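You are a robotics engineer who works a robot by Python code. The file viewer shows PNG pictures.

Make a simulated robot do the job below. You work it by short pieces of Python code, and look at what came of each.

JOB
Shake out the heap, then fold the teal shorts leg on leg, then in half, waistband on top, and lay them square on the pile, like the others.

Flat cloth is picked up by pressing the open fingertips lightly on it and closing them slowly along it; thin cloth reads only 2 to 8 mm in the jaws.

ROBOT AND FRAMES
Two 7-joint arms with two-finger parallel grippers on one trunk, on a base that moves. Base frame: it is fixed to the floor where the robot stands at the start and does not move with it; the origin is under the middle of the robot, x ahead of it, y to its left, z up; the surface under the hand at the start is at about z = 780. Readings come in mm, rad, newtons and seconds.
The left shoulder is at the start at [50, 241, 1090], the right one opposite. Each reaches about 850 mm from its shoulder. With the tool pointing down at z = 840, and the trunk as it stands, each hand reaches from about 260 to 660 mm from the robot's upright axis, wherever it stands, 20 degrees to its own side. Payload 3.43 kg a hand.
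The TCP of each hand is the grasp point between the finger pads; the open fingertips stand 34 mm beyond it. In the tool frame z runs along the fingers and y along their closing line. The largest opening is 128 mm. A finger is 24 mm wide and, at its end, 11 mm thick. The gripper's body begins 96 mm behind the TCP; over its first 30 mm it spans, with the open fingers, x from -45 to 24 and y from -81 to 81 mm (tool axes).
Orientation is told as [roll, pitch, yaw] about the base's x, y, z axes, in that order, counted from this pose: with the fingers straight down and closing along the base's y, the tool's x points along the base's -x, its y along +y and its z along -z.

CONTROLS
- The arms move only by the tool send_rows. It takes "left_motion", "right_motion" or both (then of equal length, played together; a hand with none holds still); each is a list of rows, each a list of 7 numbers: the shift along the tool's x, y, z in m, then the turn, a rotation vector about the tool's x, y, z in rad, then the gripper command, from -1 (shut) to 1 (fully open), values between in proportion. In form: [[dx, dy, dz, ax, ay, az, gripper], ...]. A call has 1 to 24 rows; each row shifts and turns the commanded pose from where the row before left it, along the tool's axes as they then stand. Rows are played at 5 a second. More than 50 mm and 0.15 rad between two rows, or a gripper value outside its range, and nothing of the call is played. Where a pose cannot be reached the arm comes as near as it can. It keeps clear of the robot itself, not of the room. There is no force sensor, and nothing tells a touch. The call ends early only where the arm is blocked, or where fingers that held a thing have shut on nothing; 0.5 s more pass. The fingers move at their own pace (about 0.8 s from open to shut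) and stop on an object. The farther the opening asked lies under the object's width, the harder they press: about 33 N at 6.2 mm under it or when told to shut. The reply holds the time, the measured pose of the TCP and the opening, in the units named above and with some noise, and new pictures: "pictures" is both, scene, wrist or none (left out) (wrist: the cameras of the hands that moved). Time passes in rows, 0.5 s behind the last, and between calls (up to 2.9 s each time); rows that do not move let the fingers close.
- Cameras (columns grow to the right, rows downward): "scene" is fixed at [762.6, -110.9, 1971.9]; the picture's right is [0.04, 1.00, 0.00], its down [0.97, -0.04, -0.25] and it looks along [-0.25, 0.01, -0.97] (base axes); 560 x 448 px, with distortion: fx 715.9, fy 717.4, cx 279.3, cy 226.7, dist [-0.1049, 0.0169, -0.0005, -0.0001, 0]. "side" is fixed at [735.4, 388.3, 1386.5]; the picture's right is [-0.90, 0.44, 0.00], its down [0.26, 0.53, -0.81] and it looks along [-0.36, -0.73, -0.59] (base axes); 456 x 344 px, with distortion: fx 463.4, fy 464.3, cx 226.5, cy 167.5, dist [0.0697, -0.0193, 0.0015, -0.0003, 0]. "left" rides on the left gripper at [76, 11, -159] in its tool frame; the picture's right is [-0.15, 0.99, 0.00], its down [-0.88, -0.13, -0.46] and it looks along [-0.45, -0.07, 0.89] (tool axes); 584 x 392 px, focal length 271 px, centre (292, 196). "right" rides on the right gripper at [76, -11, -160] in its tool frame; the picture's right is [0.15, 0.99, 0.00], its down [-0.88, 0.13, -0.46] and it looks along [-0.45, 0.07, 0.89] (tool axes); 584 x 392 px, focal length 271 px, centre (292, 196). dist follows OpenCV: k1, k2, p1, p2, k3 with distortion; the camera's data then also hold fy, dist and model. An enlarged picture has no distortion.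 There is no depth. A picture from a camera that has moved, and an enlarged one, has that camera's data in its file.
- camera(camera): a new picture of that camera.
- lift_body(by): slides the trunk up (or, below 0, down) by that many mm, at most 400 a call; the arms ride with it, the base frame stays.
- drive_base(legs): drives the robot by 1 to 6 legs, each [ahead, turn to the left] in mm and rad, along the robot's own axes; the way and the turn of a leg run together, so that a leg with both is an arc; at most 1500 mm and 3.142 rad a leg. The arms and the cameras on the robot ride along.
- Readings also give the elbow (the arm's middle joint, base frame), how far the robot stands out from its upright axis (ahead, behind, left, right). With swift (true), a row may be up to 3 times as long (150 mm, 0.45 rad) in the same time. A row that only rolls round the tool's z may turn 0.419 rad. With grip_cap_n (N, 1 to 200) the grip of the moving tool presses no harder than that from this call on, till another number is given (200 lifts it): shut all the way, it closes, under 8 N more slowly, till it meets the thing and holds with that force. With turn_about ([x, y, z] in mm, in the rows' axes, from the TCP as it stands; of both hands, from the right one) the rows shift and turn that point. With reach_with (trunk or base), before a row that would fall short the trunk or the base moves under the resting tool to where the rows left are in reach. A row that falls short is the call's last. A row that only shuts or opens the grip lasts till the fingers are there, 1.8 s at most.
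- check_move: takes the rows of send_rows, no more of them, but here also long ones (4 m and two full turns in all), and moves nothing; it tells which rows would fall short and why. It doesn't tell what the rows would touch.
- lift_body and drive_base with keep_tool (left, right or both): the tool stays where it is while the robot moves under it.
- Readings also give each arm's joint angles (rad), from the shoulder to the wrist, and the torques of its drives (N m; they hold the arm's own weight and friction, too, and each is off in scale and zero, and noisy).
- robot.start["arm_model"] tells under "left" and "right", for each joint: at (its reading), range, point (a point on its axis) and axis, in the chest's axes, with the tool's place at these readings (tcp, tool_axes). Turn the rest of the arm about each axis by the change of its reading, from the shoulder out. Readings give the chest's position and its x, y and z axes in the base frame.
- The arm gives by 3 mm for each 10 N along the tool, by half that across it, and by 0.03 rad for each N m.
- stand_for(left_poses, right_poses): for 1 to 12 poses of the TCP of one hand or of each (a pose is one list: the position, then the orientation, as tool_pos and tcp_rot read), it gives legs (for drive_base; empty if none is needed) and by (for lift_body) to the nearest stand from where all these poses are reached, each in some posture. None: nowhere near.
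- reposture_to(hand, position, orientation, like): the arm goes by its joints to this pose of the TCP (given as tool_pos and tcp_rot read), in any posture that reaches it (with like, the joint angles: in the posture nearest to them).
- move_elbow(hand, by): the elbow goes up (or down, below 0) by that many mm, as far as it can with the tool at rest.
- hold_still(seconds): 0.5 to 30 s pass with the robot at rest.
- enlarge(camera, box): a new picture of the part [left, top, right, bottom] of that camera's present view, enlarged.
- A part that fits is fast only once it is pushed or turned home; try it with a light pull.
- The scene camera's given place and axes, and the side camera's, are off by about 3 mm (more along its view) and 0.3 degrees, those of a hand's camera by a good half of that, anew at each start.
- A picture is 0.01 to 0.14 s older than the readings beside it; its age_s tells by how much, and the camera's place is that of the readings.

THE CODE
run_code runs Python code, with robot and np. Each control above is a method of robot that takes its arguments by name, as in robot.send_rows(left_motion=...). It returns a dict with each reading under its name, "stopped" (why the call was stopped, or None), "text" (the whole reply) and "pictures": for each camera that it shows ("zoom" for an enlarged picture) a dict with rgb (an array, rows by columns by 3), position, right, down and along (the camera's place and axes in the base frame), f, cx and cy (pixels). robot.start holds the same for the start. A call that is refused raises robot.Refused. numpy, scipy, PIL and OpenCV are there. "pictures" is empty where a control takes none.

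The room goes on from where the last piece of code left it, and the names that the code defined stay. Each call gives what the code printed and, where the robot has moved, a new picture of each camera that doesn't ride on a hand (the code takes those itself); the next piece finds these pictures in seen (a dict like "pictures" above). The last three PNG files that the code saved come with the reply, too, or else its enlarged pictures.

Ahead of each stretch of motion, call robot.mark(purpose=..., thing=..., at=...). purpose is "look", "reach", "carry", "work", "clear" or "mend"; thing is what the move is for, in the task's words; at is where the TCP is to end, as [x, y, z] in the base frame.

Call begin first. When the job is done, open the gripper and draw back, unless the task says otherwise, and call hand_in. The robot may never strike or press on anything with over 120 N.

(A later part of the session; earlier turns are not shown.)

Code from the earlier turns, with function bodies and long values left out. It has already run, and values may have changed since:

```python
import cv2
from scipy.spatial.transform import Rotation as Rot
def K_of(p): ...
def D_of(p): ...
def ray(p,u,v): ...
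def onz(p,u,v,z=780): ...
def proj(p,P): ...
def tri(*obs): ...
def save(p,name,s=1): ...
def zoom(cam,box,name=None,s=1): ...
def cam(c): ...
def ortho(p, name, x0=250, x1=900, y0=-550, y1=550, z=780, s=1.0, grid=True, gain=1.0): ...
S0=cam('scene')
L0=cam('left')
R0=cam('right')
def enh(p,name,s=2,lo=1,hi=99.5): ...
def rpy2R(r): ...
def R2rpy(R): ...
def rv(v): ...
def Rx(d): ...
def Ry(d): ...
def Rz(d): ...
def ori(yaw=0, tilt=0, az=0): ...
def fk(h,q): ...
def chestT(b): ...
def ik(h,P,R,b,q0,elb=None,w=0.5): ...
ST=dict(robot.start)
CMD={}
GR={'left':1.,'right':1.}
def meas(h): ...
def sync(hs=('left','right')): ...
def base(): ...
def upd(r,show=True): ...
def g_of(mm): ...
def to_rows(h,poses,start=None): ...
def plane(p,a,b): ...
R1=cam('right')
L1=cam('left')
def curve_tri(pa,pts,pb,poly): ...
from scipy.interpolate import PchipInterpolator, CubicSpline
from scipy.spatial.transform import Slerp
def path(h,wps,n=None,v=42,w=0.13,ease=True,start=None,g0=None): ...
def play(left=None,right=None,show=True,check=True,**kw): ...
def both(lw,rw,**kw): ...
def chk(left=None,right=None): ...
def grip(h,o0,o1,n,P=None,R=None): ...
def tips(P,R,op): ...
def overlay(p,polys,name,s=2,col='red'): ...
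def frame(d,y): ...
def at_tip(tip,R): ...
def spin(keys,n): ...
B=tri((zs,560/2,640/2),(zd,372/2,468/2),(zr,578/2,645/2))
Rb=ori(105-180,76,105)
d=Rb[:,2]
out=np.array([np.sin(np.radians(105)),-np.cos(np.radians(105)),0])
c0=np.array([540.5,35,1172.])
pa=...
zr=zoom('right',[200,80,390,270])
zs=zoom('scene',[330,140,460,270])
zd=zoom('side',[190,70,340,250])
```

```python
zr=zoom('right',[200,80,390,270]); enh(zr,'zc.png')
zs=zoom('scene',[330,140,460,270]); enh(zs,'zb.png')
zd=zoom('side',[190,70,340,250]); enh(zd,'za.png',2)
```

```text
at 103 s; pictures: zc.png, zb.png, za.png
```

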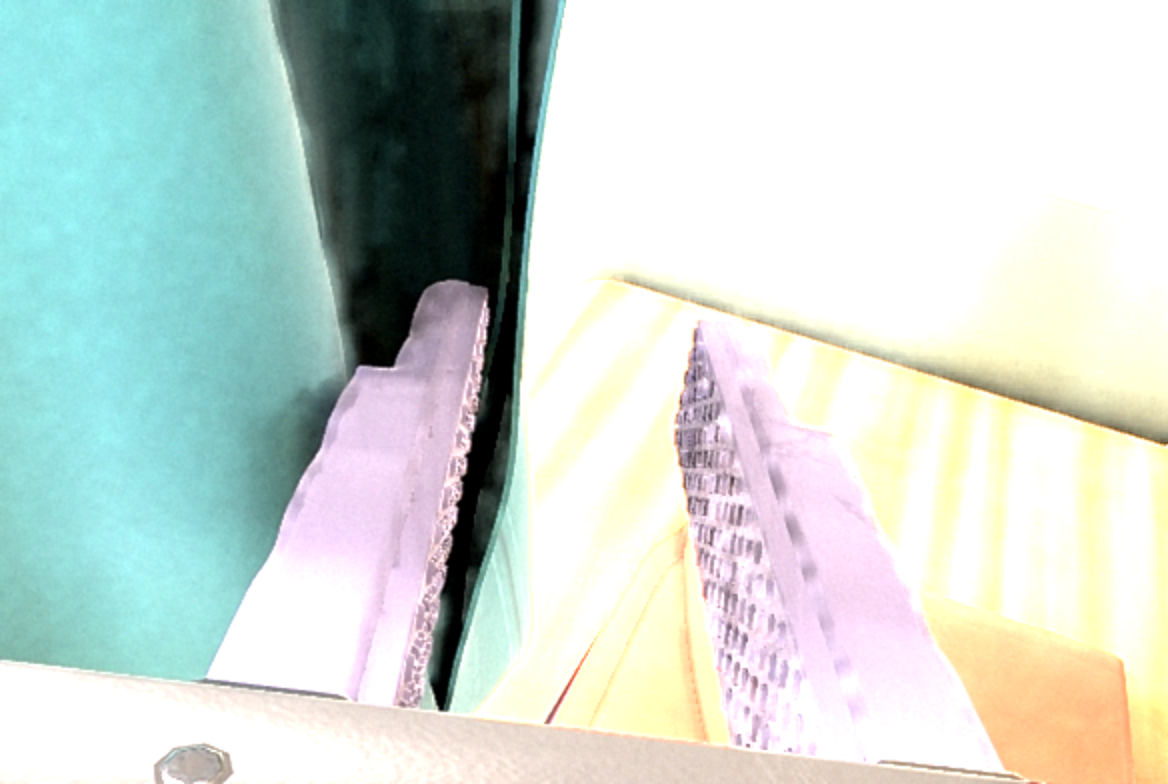

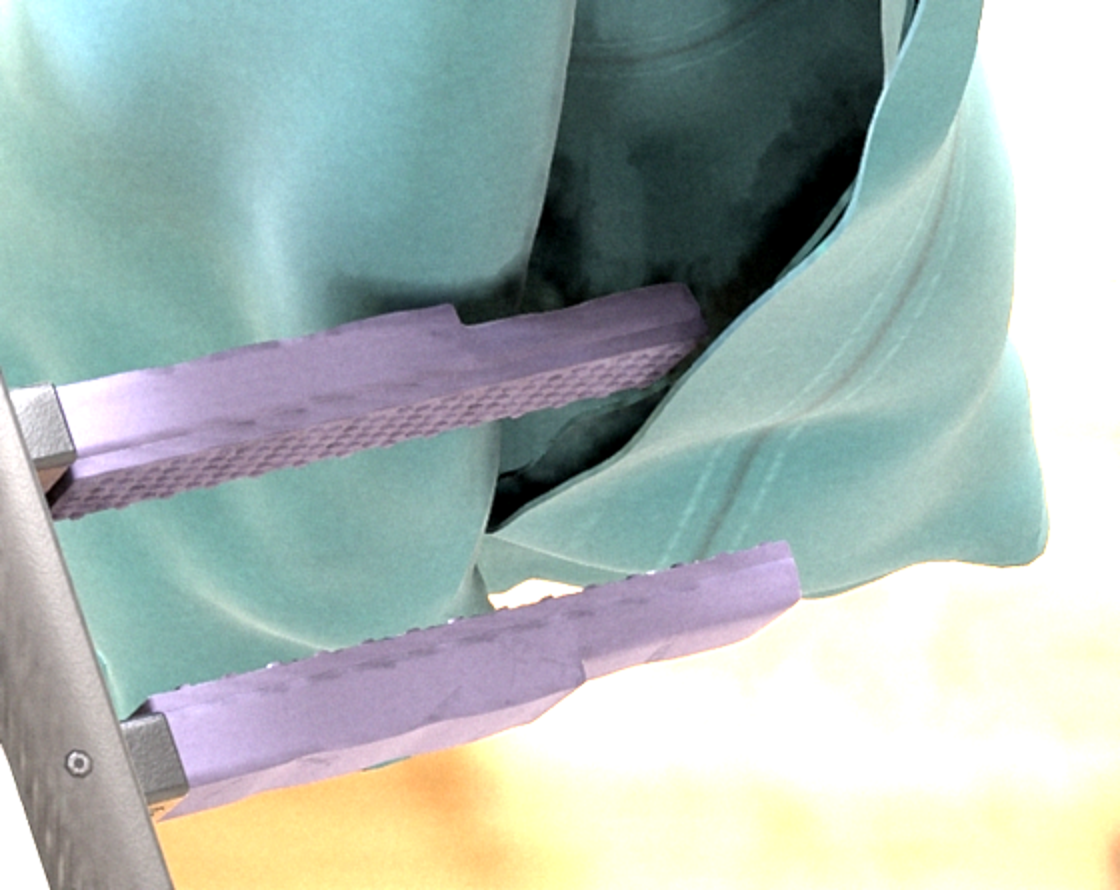

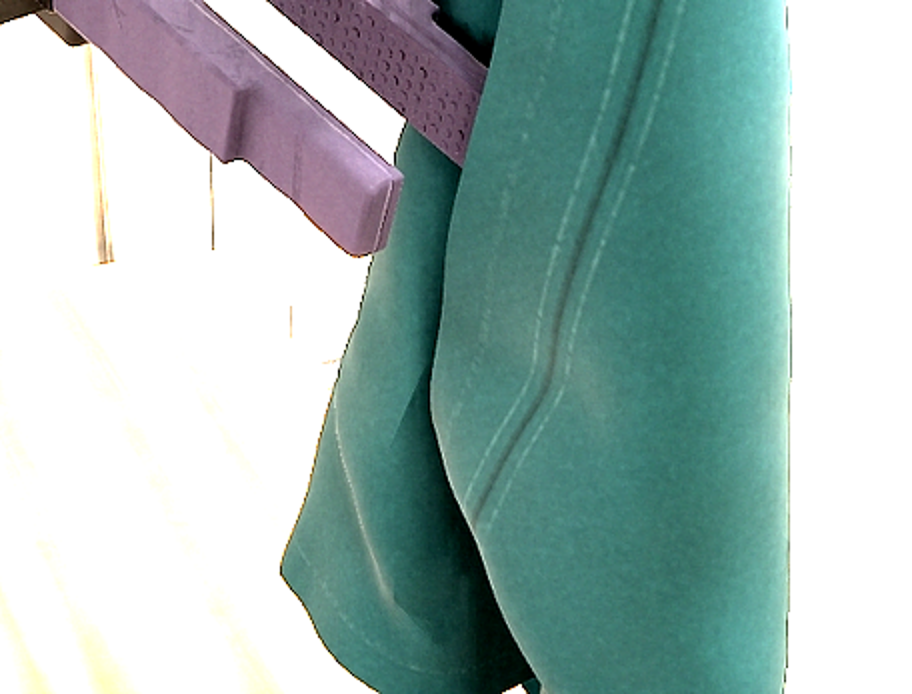

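```python
for z in(1075,1085): print(z,onz(zs,487/2,533/2,z))
print('seam',tri((zs,690/2,590/2),(zd,478/2,530/2)))
E1=curve_tri(zr,np.array([(440,690),(470,560),(500,500),(520,400),(526,250)])/2+[[6,0],[6,0],[0,0],[0,0],[0,0]],zs,np.array([(487,533),(560,490),(620,450),(680,380),(760,300),(830,235),(860,170)])/2)
Rc=ori(114-180,76,114)
pa=path('right',[(at_tip([527,70,1160],Rc),Rc,g_of(42)),(at_tip([526,70,1094],Rc),Rc,g_of(42))],v=16,w=0.08)
r=play(right=pa)
zr=zoom('right',[200,80,390,270]); enh(zr,'zc.png')
zs=zoom('scene',[330,140,460,270]); enh(zs,'zb.png')
zd=zoom('side',[190,70,340,250]); enh(zd,'za.png',2)
```

```text
1075 [ 525.81713108   36.99488105 1075.        ]
1085 [ 528.45714523   35.34592486 1085.        ]
seam (array([ 533.65328168,   77.42034148, 1066.57998667]), [np.float64(2.998769902623906), np.float64(2.998769902624036)])
[ 523.   45. 1085.] 0.07
[ 524.   54. 1119.] 0.01
[ 526.   53. 1137.] 0.07
[ 527.   54. 1162.] 0.09
[ 523.   62. 1188.] 0.09
t 105.5 stopped None base [8.3600e+01 1.1180e+02 2.1000e-02 1.2252e+03] out [590.0, 280.0, 330.0, 500.0]
  left [480.0, 46.2, 1424.2] [0.04, -0.693, -1.88] open 3.2 elb [320.0, 374.0, 1469.0] q [ 2.49  0.11 -1.9   0.89 -0.14  1.58  2.2 ]
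  right [540.2, 39.5, 1102.8] [0.002, 1.326, -1.152] open 41.6 elb [386.0, -311.0, 1257.0] q [ 1.74  0.72 -2.07  1.35  0.04  1.33 -1.87]
at 107 s; pictures: scene, side, zc.png, zb.png, za.png
```

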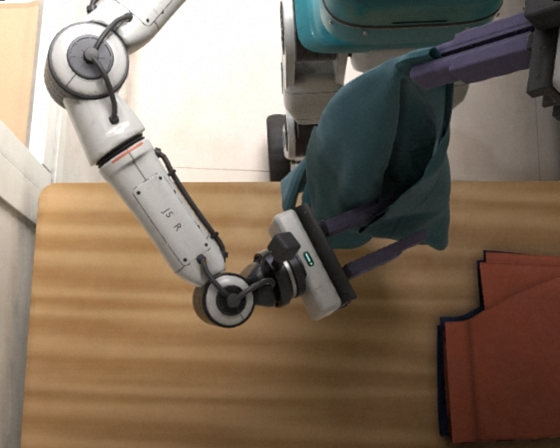

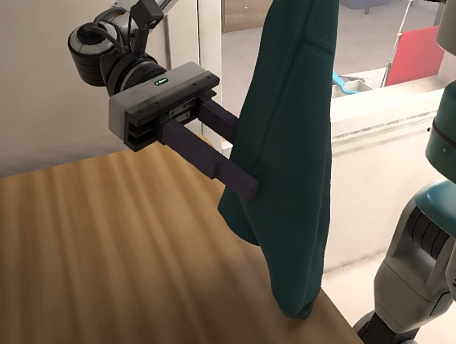

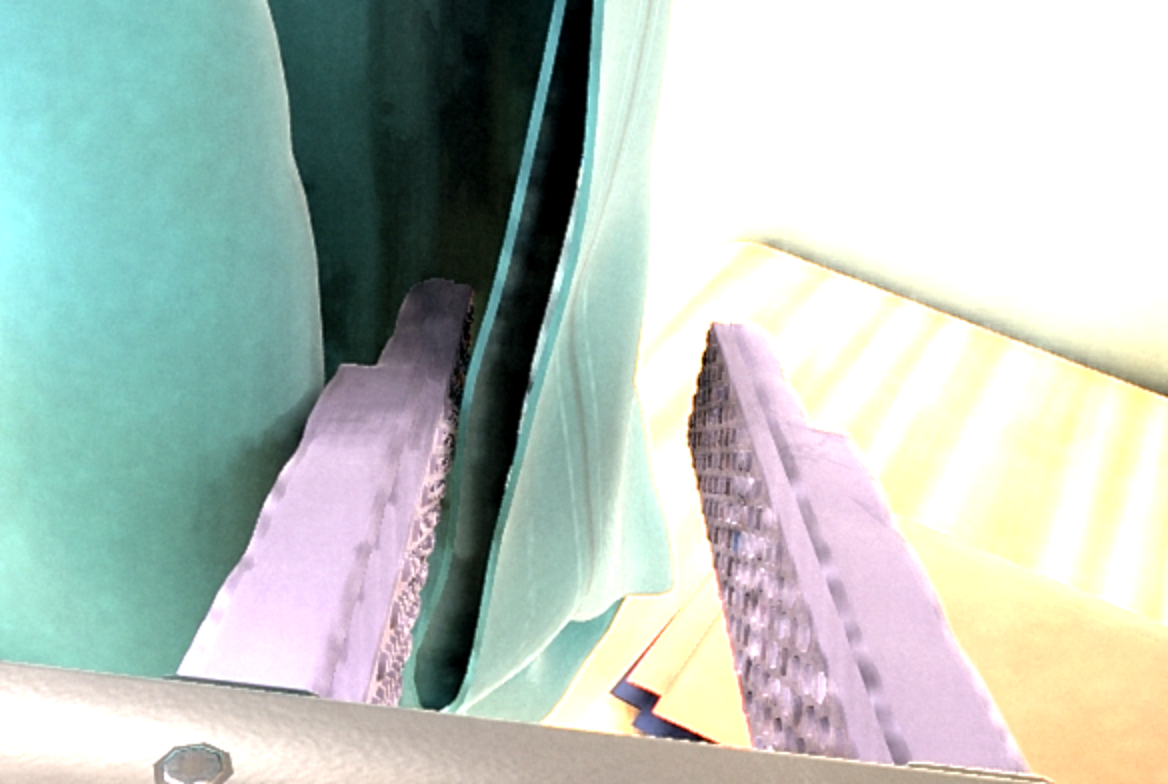

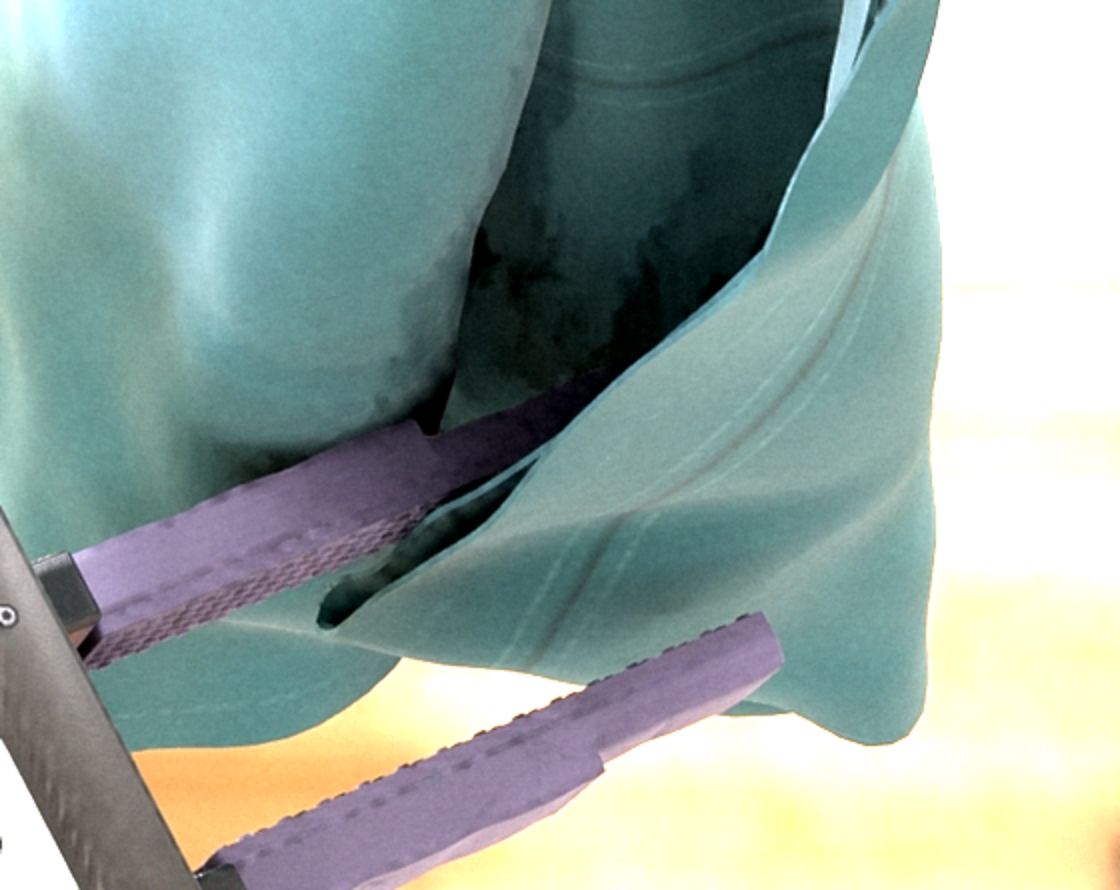

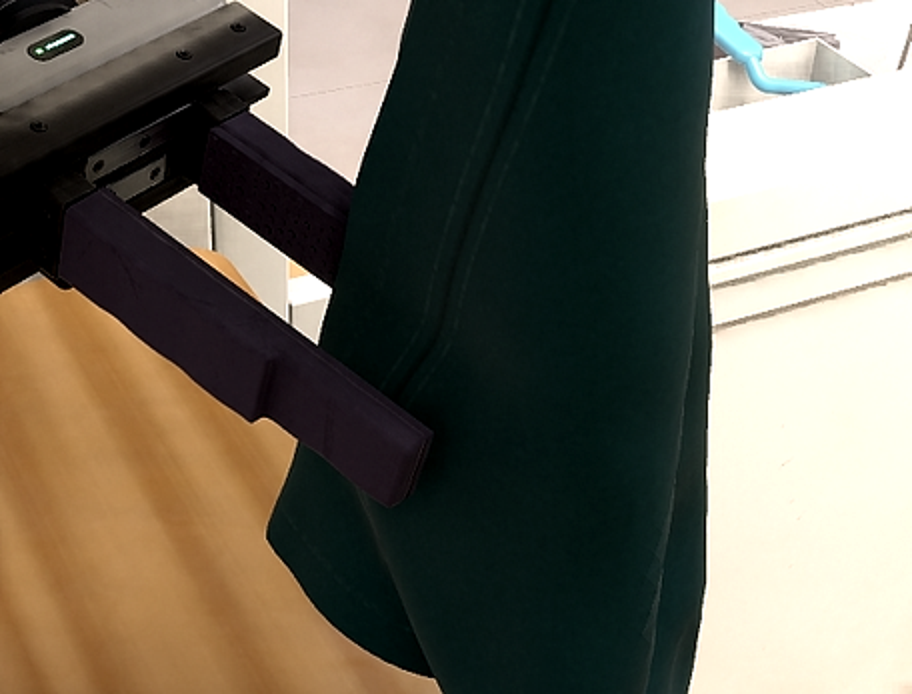

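```python
zr=zoom('right',[200,80,390,270]); enh(zr,'zc.png')
zs=zoom('scene',[330,140,460,270]); enh(zs,'zb.png')
P,R=meas('right')
A=tri((zs,325/2,627/2),(zr,435/2,708/2)); B=tri((zs,530/2,670/2),(zr,590/2,622/2))
print(A,R.T@(A[0]-P)); print(B,R.T@(B[0]-P))
E=curve_tri(zr,np.array([(475,660),(495,540),(520,430),(560,290)])/2,zs,np.array([(335,625),(400,578),(490,520),(550,440),(640,355),(760,255)])/2)
print([np.round(R.T@(e-P)) for e in E])
```

```text
(array([ 540.79170478,    4.72622693, 1074.02423222]), [np.float64(1.81167141879555), np.float64(1.8116714187954017)]) [-35.6755801  -13.55238272 -24.1080096 ]
(array([ 549.03729458,   45.44876298, 1060.50194061]), [np.float64(0.500514421977947), np.float64(0.5005144219782712)]) [-40.59086124  10.46860243  12.05826403]
[ 543.    9. 1084.] 0.01
[ 540.   17. 1100.] 0.05
[ 538.   25. 1115.] 0.01
[ 539.   28. 1138.] 0.08
[array([-25., -10., -24.]), array([ -7., -10., -19.]), array([  9.,  -8., -15.]), array([ 31.,  -5., -18.])]
at 110 s; pictures: zc.png, zb.png
```

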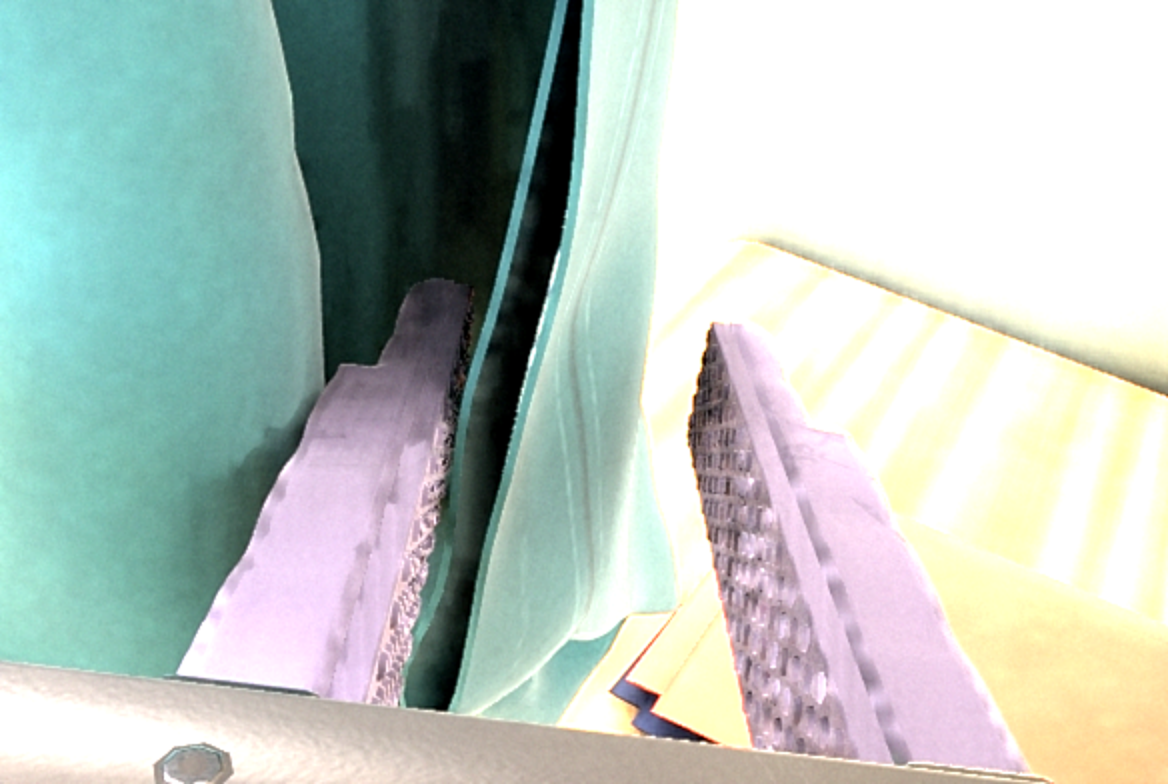

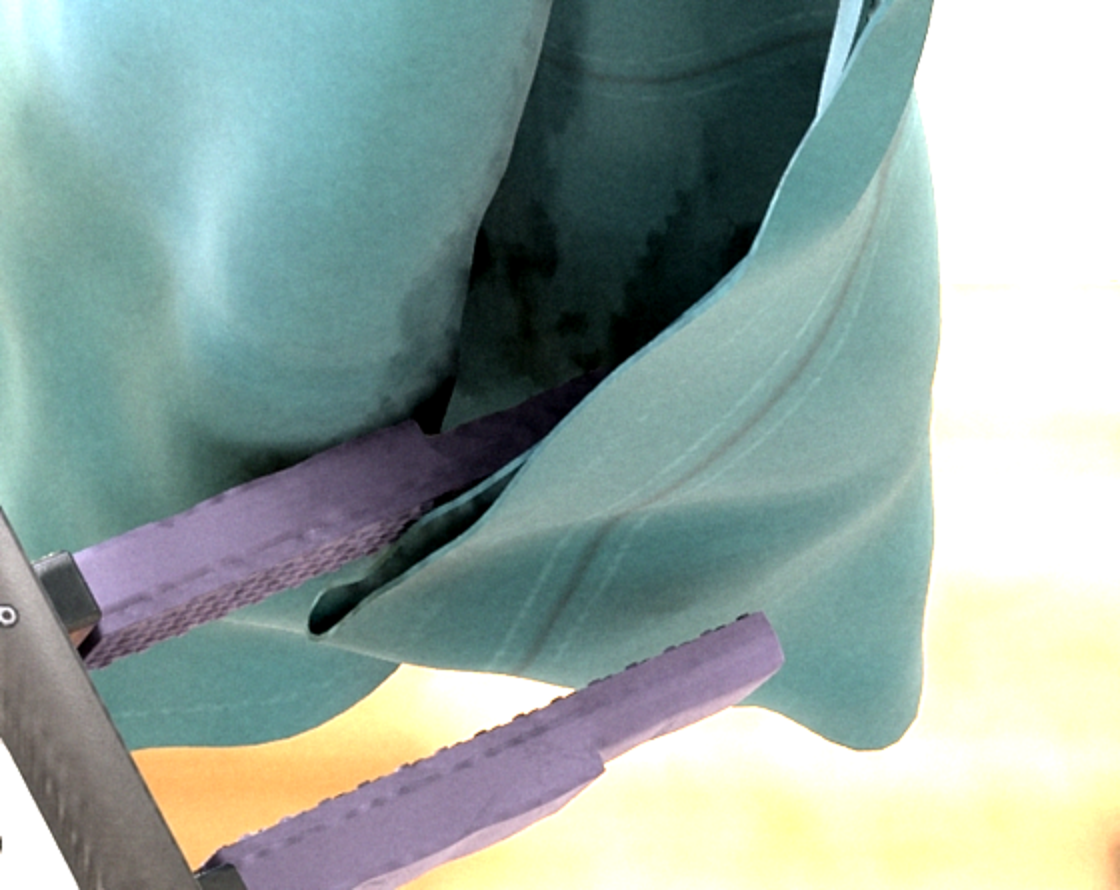

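```python
P,R=CMD['right']; Pn=P+R@np.array([-14,0,-21.])
pa=[(P+(Pn-P)*s,R,g_of(o)) for s,o in((.3,42),(.75,40),(1,30),(1,18),(1,6),(1,0))]
r=play(right=pa)
zr=zoom('right',[200,80,390,270]); enh(zr,'zc.png')
zs=zoom('scene',[330,140,460,270]); enh(zs,'zb.png')
```

```text
t 112.5 stopped None base [8.3600e+01 1.1180e+02 2.1000e-02 1.2252e+03] out [600.0, 280.0, 330.0, 500.0]
  left [480.0, 46.1, 1424.2] [0.04, -0.693, -1.88] open 3.2 elb [320.0, 374.0, 1469.0] q [ 2.49  0.11 -1.9   0.89 -0.14  1.58  2.2 ]
  right [550.4, 17.2, 1094.1] [-0.002, 1.326, -1.157] open 3.2 elb [386.0, -313.0, 1250.0] q [ 1.71  0.72 -2.06  1.27  0.03  1.4  -1.89]
at 113 s; pictures: scene, side, zc.png, zb.png
```

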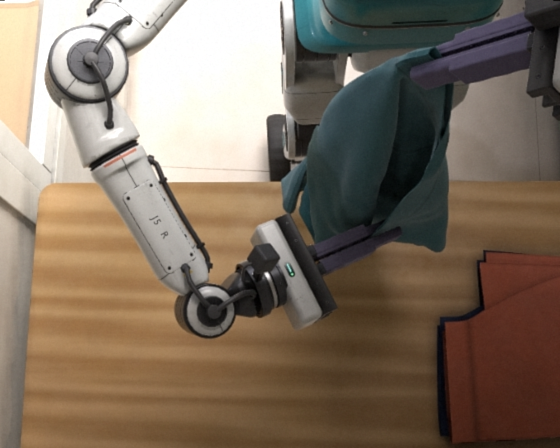

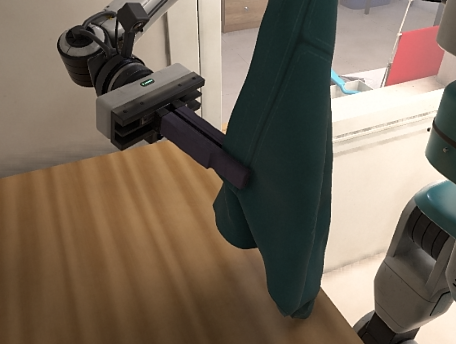

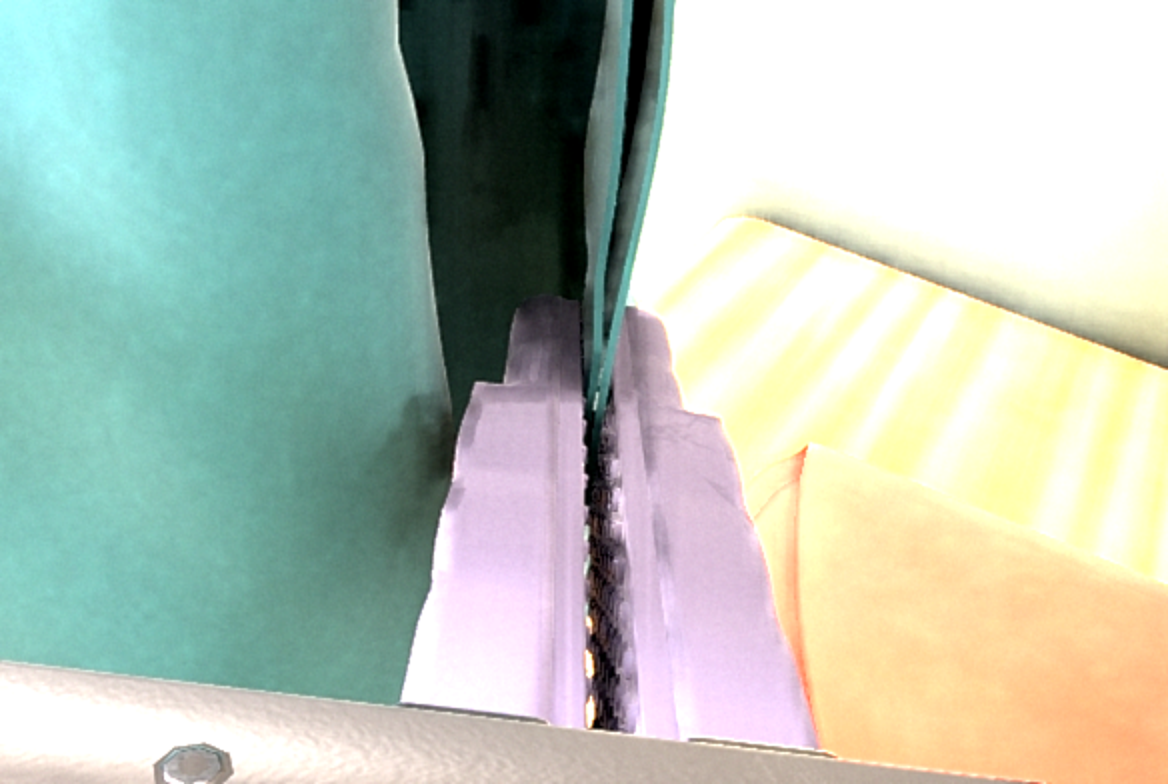

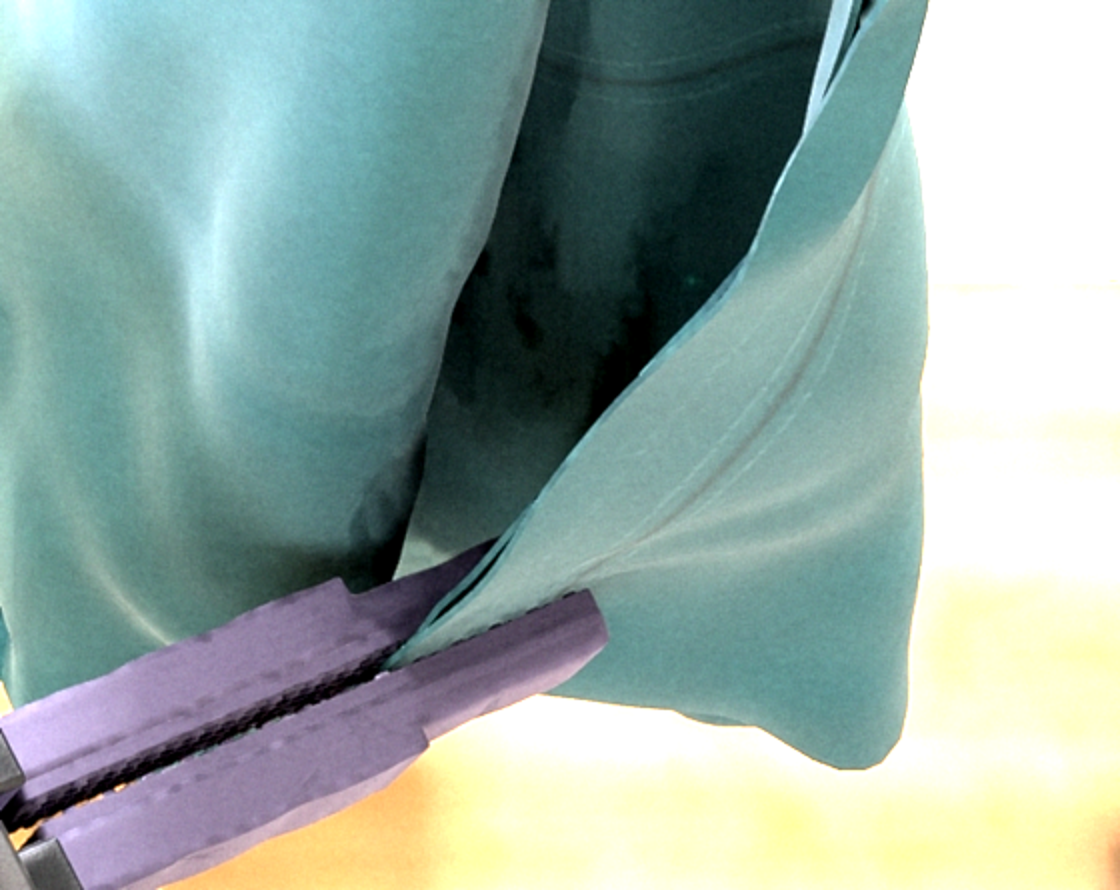

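```python
def at_pad(p,R): return np.array(p,float)-17*R[:,2]
def pad(h): return CMD[h][0]+17*CMD[h][1][:,2]
def RLf(tau,sp=15): return Ry(-tau)@Rx(-sp)@ori(90)
def RRf(tau,sp=8): return Ry(-tau)@Rx(sp)@ori(-90)
def W(p,R,g=-1): return (at_pad(p,R),R,g)
lw=[W([505,35,1405],ori(195,34,-80)),W([555,15,1375],ori(138,36,-50)),W([610,-10,1335],RLf(42))]
rw=[W([590,-85,1140],ori(-78,66,90)),W([612,-230,1215],ori(-87,50,55)),W([610,-335,1335],RRf(42))]
def timed(h,wps,ts,n,g0=None):
    P0,R0_=CMD[h]; g0=GR[h] if g0 is None else g0
    Ps=np.array([P0]+[np.array(p,float) for p,_,_ in wps]); Rs=[R0_]+[r for _,r,_ in wps]; gs=[g0]+[g for _,_,g in wps]
    T=np.array([0]+list(ts),float); f=PchipInterpolator(T,Ps); sl=Slerp(T,Rot.from_matrix(np.array(Rs)))
    wt=np.ones(n); wt[0]=wt[-1]=0.5
    return [(np.array(f(t)),sl(t).as_matrix(),float(np.interp(t,T,gs))) for t in np.minimum(np.cumsum(wt)/wt.sum()*T[-1],T[-1])]
def stats(mv):
    for h,p in mv.items():
        rows=np.array(to_rows(h,p)); print(h,len(p),'max step',(np.linalg.norm(rows[:,:3],axis=1).max()*1000).round(1),np.linalg.norm(rows[:,3:6],axis=1).max().round(3))
    if len(mv)==2: print('dist',[int(np.linalg.norm(a[0]+17*a[1][:,2]-b[0]-17*b[1][:,2])) for a,b in zip(mv['left'],mv['right'])])
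mv=dict(left=timed('left',lw,[.36,.7,1],24),right=timed('right',rw,[.36,.7,1],24))
stats(mv); chk(**mv)
```

```text
left 24 max step 11.3 0.159
right 24 max step 24.1 0.086
dist [326, 322, 319, 316, 312, 309, 306, 304, 302, 301, 300, 299, 298, 297, 297, 297, 298, 299, 301, 304, 308, 313, 320, 325]
every row is in reach
at 114 s; pictures: scene, side
```

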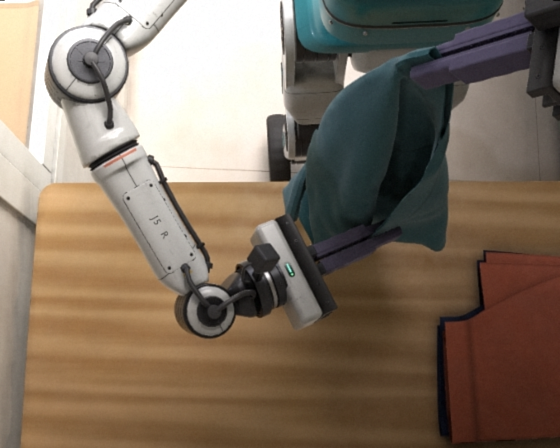

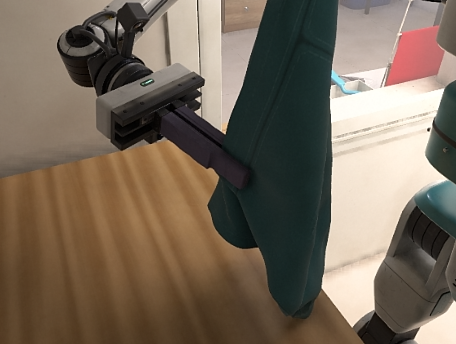

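```python
mv=dict(left=timed('left',lw,[.36,.7,1],20),right=timed('right',rw,[.36,.7,1],20))
robot.mark(purpose='work',thing='teal shorts: spread by the waistband',at=[float(v) for v in rw[-1][0]])
r=play(**mv,swift=True)
R3=cam('right'); save(R3,'r.png',2); L2=cam('left'); save(L2,'l.png',2)
```

```text
t 118.4 stopped None base [8.360e+01 1.118e+02 2.100e-02 1.226e+03] out [550.0, 280.0, 290.0, 580.0]
  left [599.0, -6.0, 1347.9] [-0.749, 0.192, 1.393] open 3.2 elb [324.0, 324.0, 1465.0] q [ 2.47 -0.05 -1.79  1.2  -1.22  1.17 -0.4 ]
  right [599.7, -338.2, 1347.3] [0.735, 0.101, -1.478] open 3.2 elb [213.0, -409.0, 1333.0] q [ 2.63  1.21 -1.95  1.41 -1.33  1.49 -1.39]
at 119 s; pictures: scene, side, r.png, l.png
```

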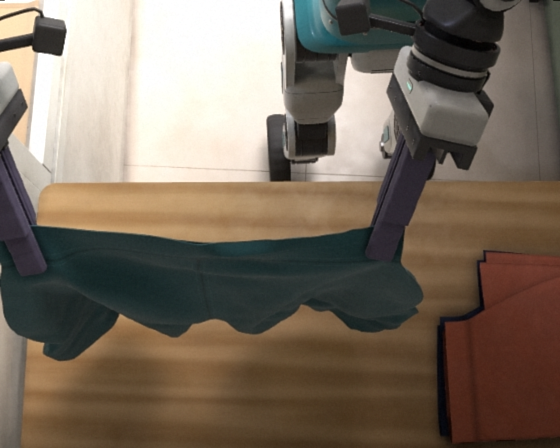

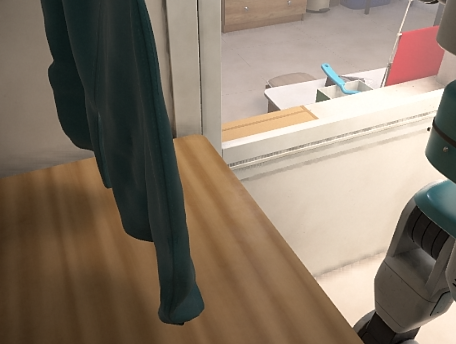

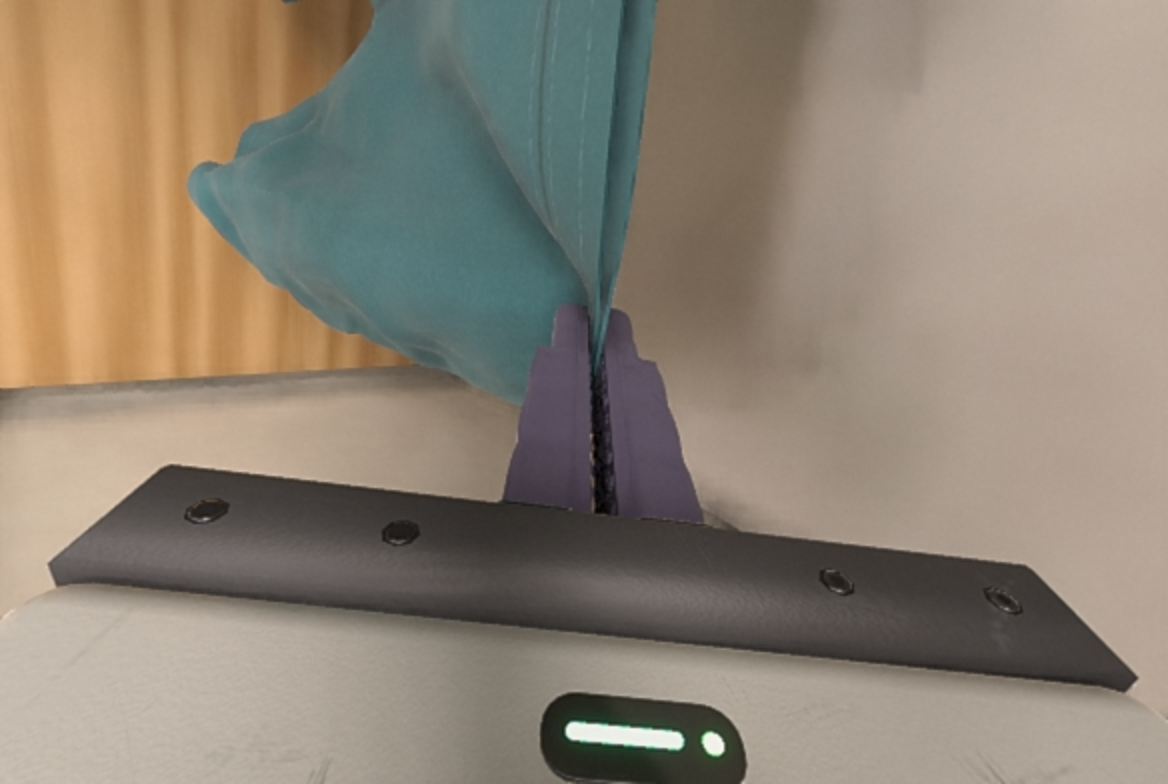

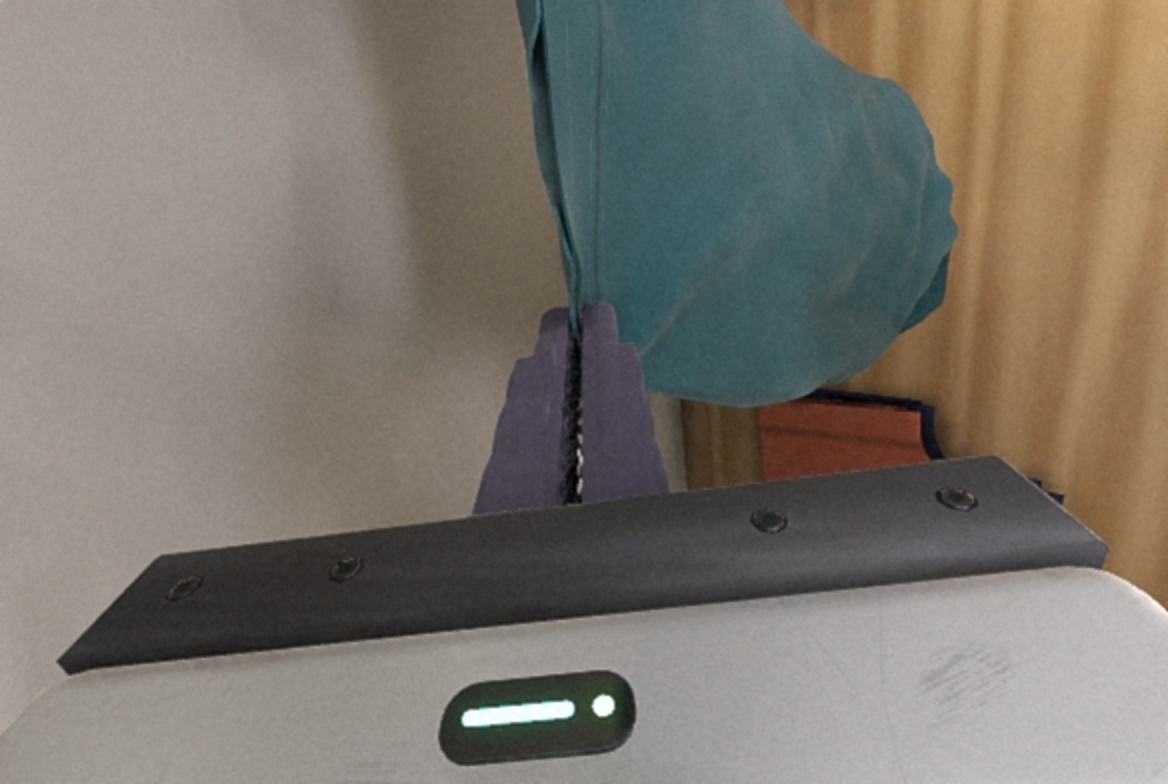

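```python
S=cam('scene'); D=cam('side'); enh(S,'s.png',2); enh(D,'d.png',2)
```

```text
at 122 s; pictures: s.png, d.png
```

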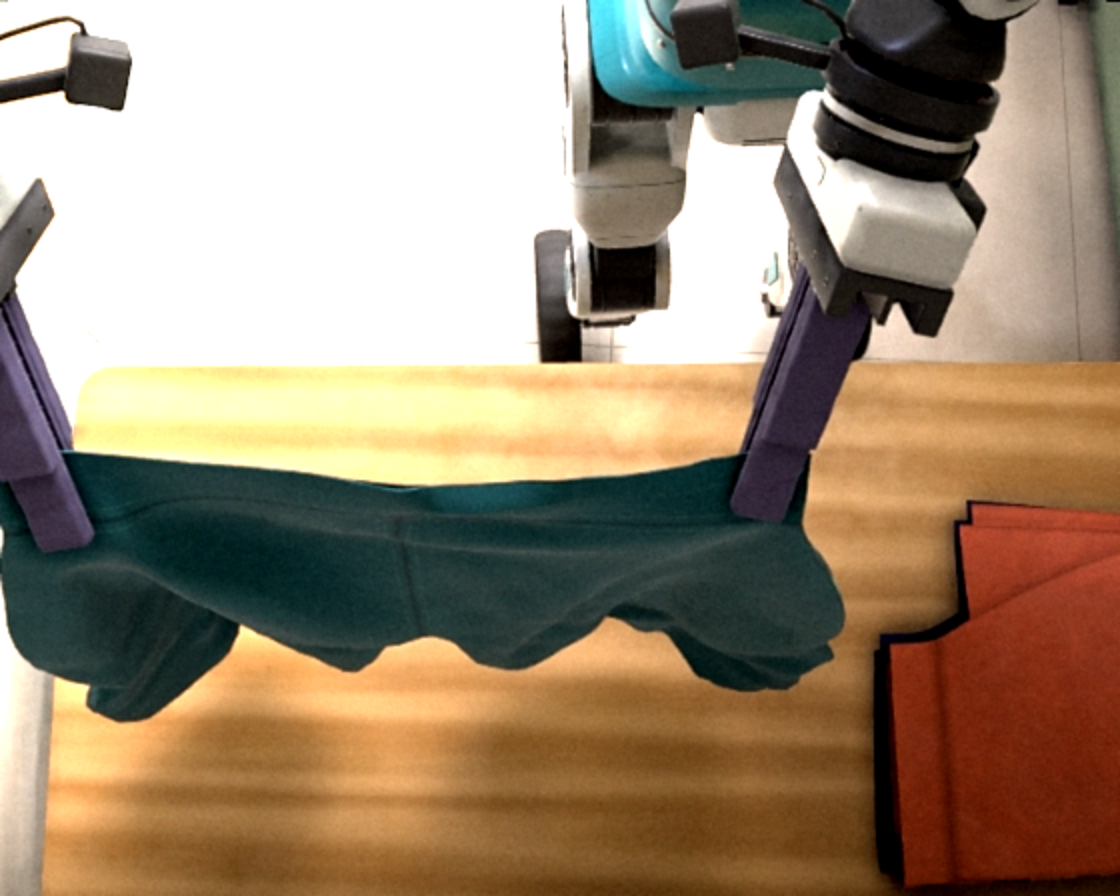

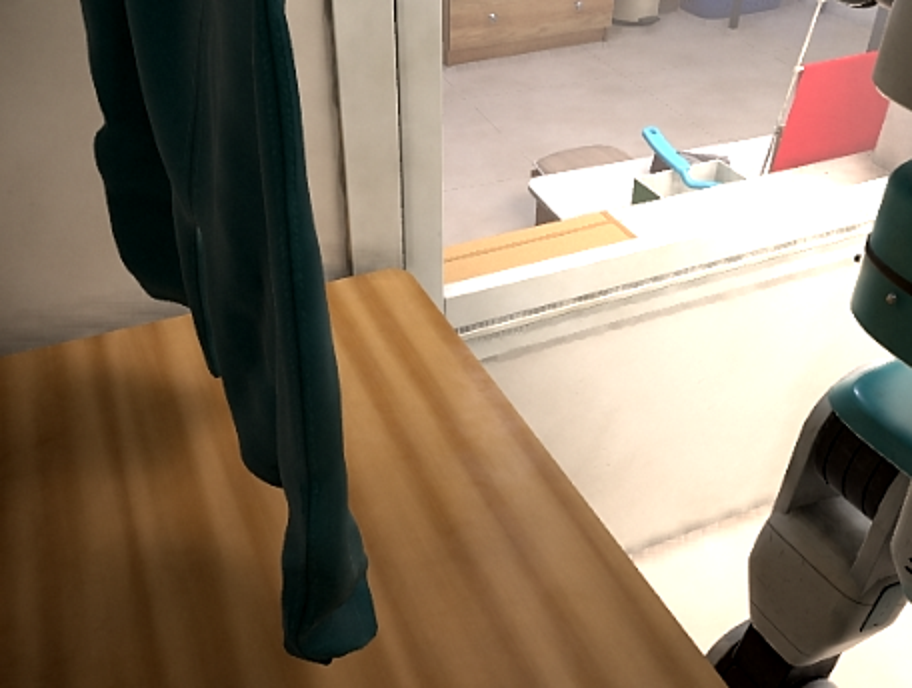

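```python
for n,a,b_ in(('L outer',(830,655),(328,662)),('L inner',(515,668),(270,483)),('R inner',(355,670),(216,377)),('R outer',(130,720),(165,300)),('crotch',(425,637),(192,225))):
    X,e=tri((S,a[0]/2,a[1]/2),(D,b_[0]/2,b_[1]/2)); print(n,np.round(X),np.round(e,1))
for n,uv,z in(('Lend',(810,452),1345),('T',(398,518),1308),('top mid',(405,486),1338),('Rpad',(55,510),1335)): print(n,onz(S,uv[0]/2,uv[1]/2,z))
```

```text
L outer [659.  88. 952.] [2.2 2.2]
L inner [ 640. -139.  869.] [6.6 6.6]
R inner [ 644. -259.  891.] [2.2 2.2]
R outer [ 663. -437.  865.] [12.5 12.5]
crotch [ 647. -190. 1075.] [0.6 0.6]
Lend [ 605.65426335   10.20373394 1345.        ]
T [ 619.93828259 -180.80284443 1308.        ]
top mid [ 611.67856996 -174.20297806 1338.        ]
Rpad [ 615.38553242 -336.6294256  1335.        ]
at 122 s; pictures: none, as the robot has not moved
```

```python
YC=-182; HW=164
def pair(x,z,tau,yc=None,hw=None,g=-1):
    yc=YC if yc is None else yc; hw=HW if hw is None else hw
    return W([x,yc+hw,z],RLf(tau),g),W([x,yc-hw,z],RRf(tau),g)
keys=[(560,1335,38,-176),(560,1335,38,-178),(670,1405,58,-180),(670,1405,58,-182),(560,1335,38,-182),(560,1335,38,-182),(670,1405,58,-182),(670,1405,58,-182),(575,1340,42,-182),(575,1340,42,-182),
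      (610,1338,47,-182),(660,1332,54,-182),(710,1322,61,-182),(755,1310,67,-182),(795,1300,72,-182),(825,1292,75,-182),(838,1290,76,-182)]
ps=[pair(x,z,t,yc) for x,z,t,yc in keys]
mv=dict(left=[p[0] for p in ps],right=[p[1] for p in ps]); stats(mv); chk(**mv)
for h,i in(('left',0),('right',1)):
    q=np.array(ST[h+'_joint angles'])
    for k in [(838,1290,76),(700,1130,62),(560,990,50)]:
        p=pair(*k)[i]; q,e,el,wr=ik(h,p[0],p[1],base(),q); print(h,k,np.round(q,2),round(e,1),np.round(el),np.round(wr))
```

```text
left 17 max step 124.9 0.349
right 17 max step 124.8 0.349
dist [328, 328, 328, 328, 328, 328, 328, 328, 328, 328, 328, 328, 328, 328, 328, 328, 328]
every row is in reach
left (838, 1290, 76) [ 2.09 -0.26 -2.16  0.81 -2.    0.59 -0.12] 0.0 [ 393.  264. 1363.] [ 601.   47. 1349.]
left (700, 1130, 62) [ 2.12 -0.13 -2.12  1.52 -2.26  0.88  0.41] 0.0 [ 396.  303. 1376.] [ 484.   47. 1245.]
left (560, 990, 50) [ 1.97 -0.2  -2.13  1.85 -2.35  1.1   0.75] 0.0 [ 410.  280. 1334.] [ 373.   47. 1147.]
right (838, 1290, 76) [ 2.02  1.05 -1.87  1.13 -1.26  0.43 -1.69] 0.0 [ 300. -385. 1294.] [ 595. -381. 1351.]
right (700, 1130, 62) [ 1.98  1.51 -1.93  1.74 -1.7   0.53 -1.32] 0.0 [ 183. -436. 1235.] [ 479. -381. 1248.]
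right (560, 990, 50) [ 1.83  1.87 -2.03  2.06 -1.82  0.55 -1.35] 0.0 [  75. -431. 1198.] [ 368. -381. 1151.]
at 123 s; pictures: scene, side
```

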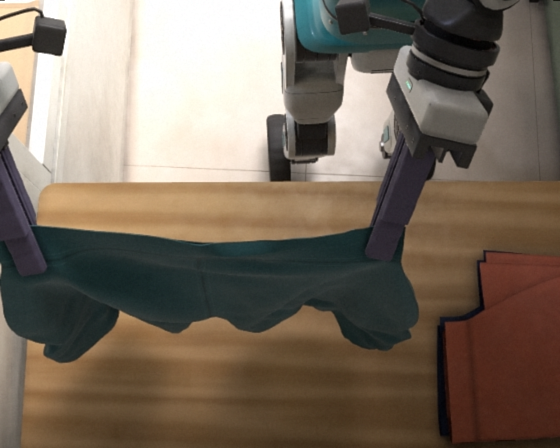

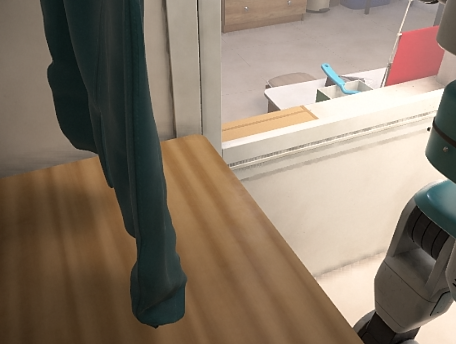

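```python
robot.mark(purpose='work',thing='teal shorts: shake out',at=[float(v) for v in ps[-1][1][0]])
r=play(**mv,swift=True)
R3=cam('right'); save(R3,'r.png',1.5); L2=cam('left'); save(L2,'l.png',1.5)
```

```text
t 127.2 stopped None base [8.3600e+01 1.1180e+02 2.1000e-02 1.2247e+03] out [770.0, 280.0, 300.0, 560.0]
  left [821.0, -13.9, 1294.2] [-1.335, 0.066, 1.316] open 3.2 elb [398.0, 271.0, 1353.0] q [ 2.05 -0.24 -2.05  0.8  -2.08  0.63 -0.16]
  right [822.7, -349.1, 1294.4] [1.328, 0.03, -1.436] open 3.2 elb [301.0, -382.0, 1293.0] q [ 2.02  1.05 -1.86  1.12 -1.25  0.43 -1.71]
at 128 s; pictures: scene, side, r.png, l.png
```

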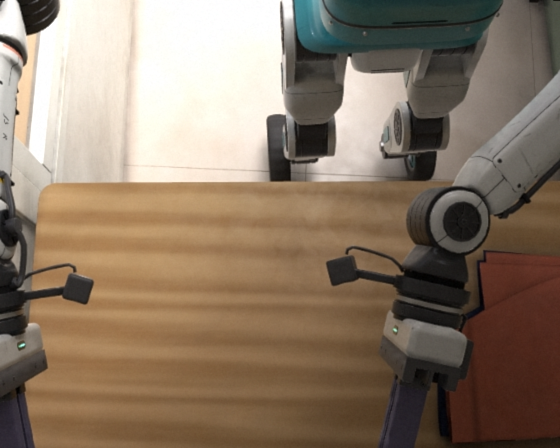

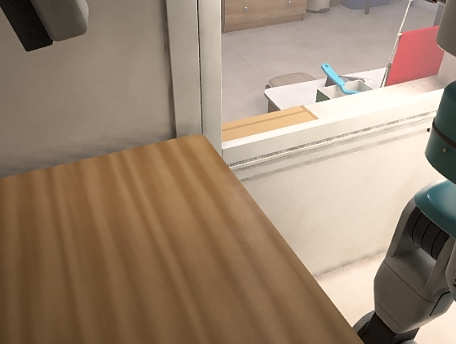

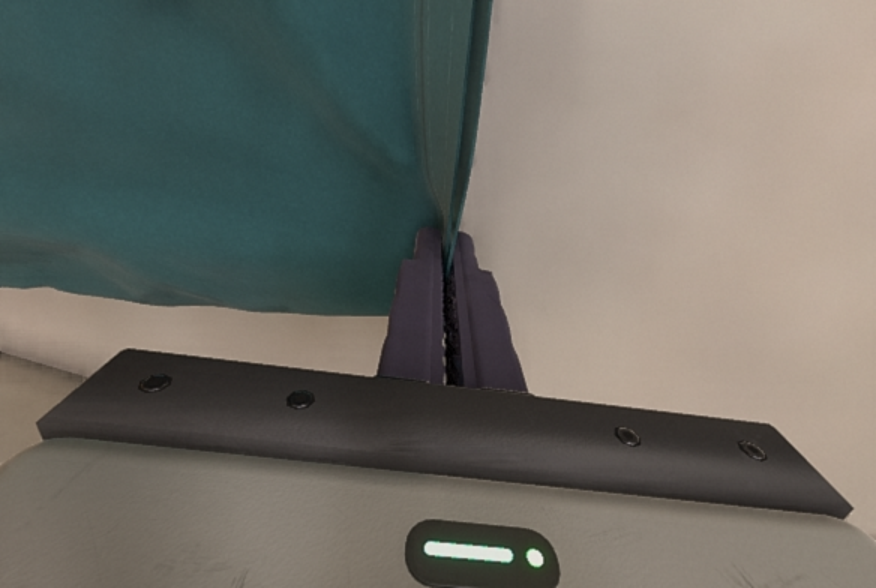

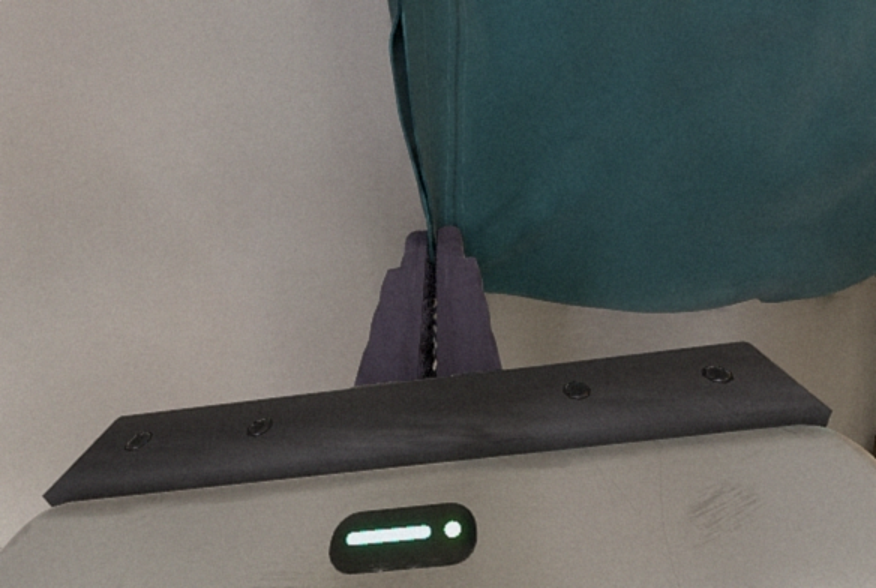

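```python
def edge_pts(p,cols,r0,r1):
    a=p['rgb'].astype(float); s=cv2.GaussianBlur((a[...,0]-a[...,2])/(a.sum(2)+1),(0,0),0.8)
    o=[]
    for c in cols:
        g=np.diff(s[r0:r1,c]); i=np.argmax(g)
        if 0<i<len(g)-1:
            den=g[i-1]-2*g[i]+g[i+1]; o.append((c,r0+i+0.5+0.5*(g[i-1]-g[i+1])/den))
    return o
EP={'L0':(L0,edge_pts(L0,range(40,440,20),30,125)),'L1':(L1,edge_pts(L1,range(10,300,15),1,60)),'R0':(R0,edge_pts(R0,range(190,480,20),60,150)),'R1':(R1,edge_pts(R1,range(260,500,20),2,90)),'R2':None,'S':(S0,edge_pts(S0,range(80,550,30),172,195))}
for k,v in EP.items():
    if v is None: continue
    p,pts=v
    for z in(775,780,785):
        X=np.array([onz(p,u,w,z) for u,w in pts]); c=np.polyfit(X[:,1],X[:,0],1); print(k,z,c.round(4),np.std(X[:,0]-np.polyval(c,X[:,1])).round(2))
# height by matching the wood grain between two views
def gray_ortho(p,z,box):
    im=np.array(ortho(p,None,*box,z=z,s=0.7,grid=False)).astype(np.float32).mean(2)
    return cv2.GaussianBlur(im,(0,0),1.5)-cv2.GaussianBlur(im,(0,0),12)
for nm,pa_,pb_,box in(('L',L0,L1,(400,495,80,480)),('R',R0,R1,(385,480,-400,-150))):
    sc=[]
    for z in range(764,798,2):
        A_,B_=gray_ortho(pa_,z,box),gray_ortho(pb_,z,box); sc.append((round(float(np.corrcoef(A_.ravel(),B_.ravel())[0,1]),4),z))
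    print(nm,sorted(sc)[-4:])
```

```text
L0 775 [3.430000e-02 3.685685e+02] 0.48
L0 780 [3.430000e-02 3.683777e+02] 0.48
L0 785 [3.430000e-02 3.681868e+02] 0.47
L1 775 [3.340000e-02 3.691518e+02] 0.47
L1 780 [3.340000e-02 3.697782e+02] 0.46
L1 785 [3.340000e-02 3.704046e+02] 0.46
R0 775 [3.110000e-02 3.674689e+02] 0.44
R0 780 [3.110000e-02 3.669318e+02] 0.44
R0 785 [3.110000e-02 3.663947e+02] 0.43
R1 775 [3.560000e-02 3.689122e+02] 0.79
R1 780 [3.560000e-02 3.693687e+02] 0.78
R1 785 [3.560000e-02 3.698252e+02] 0.77
S 775 [4.010000e-02 3.756575e+02] 1.17
S 780 [4.010000e-02 3.772925e+02] 1.17
S 785 [4.010000e-02 3.789275e+02] 1.16
L [(0.9649, 772), (0.966, 778), (0.9668, 774), (0.9672, 776)]
R [(0.9822, 776), (0.9824, 782), (0.9846, 778), (0.9846, 780)]
at 128 s; pictures: none, as the robot has not moved
```

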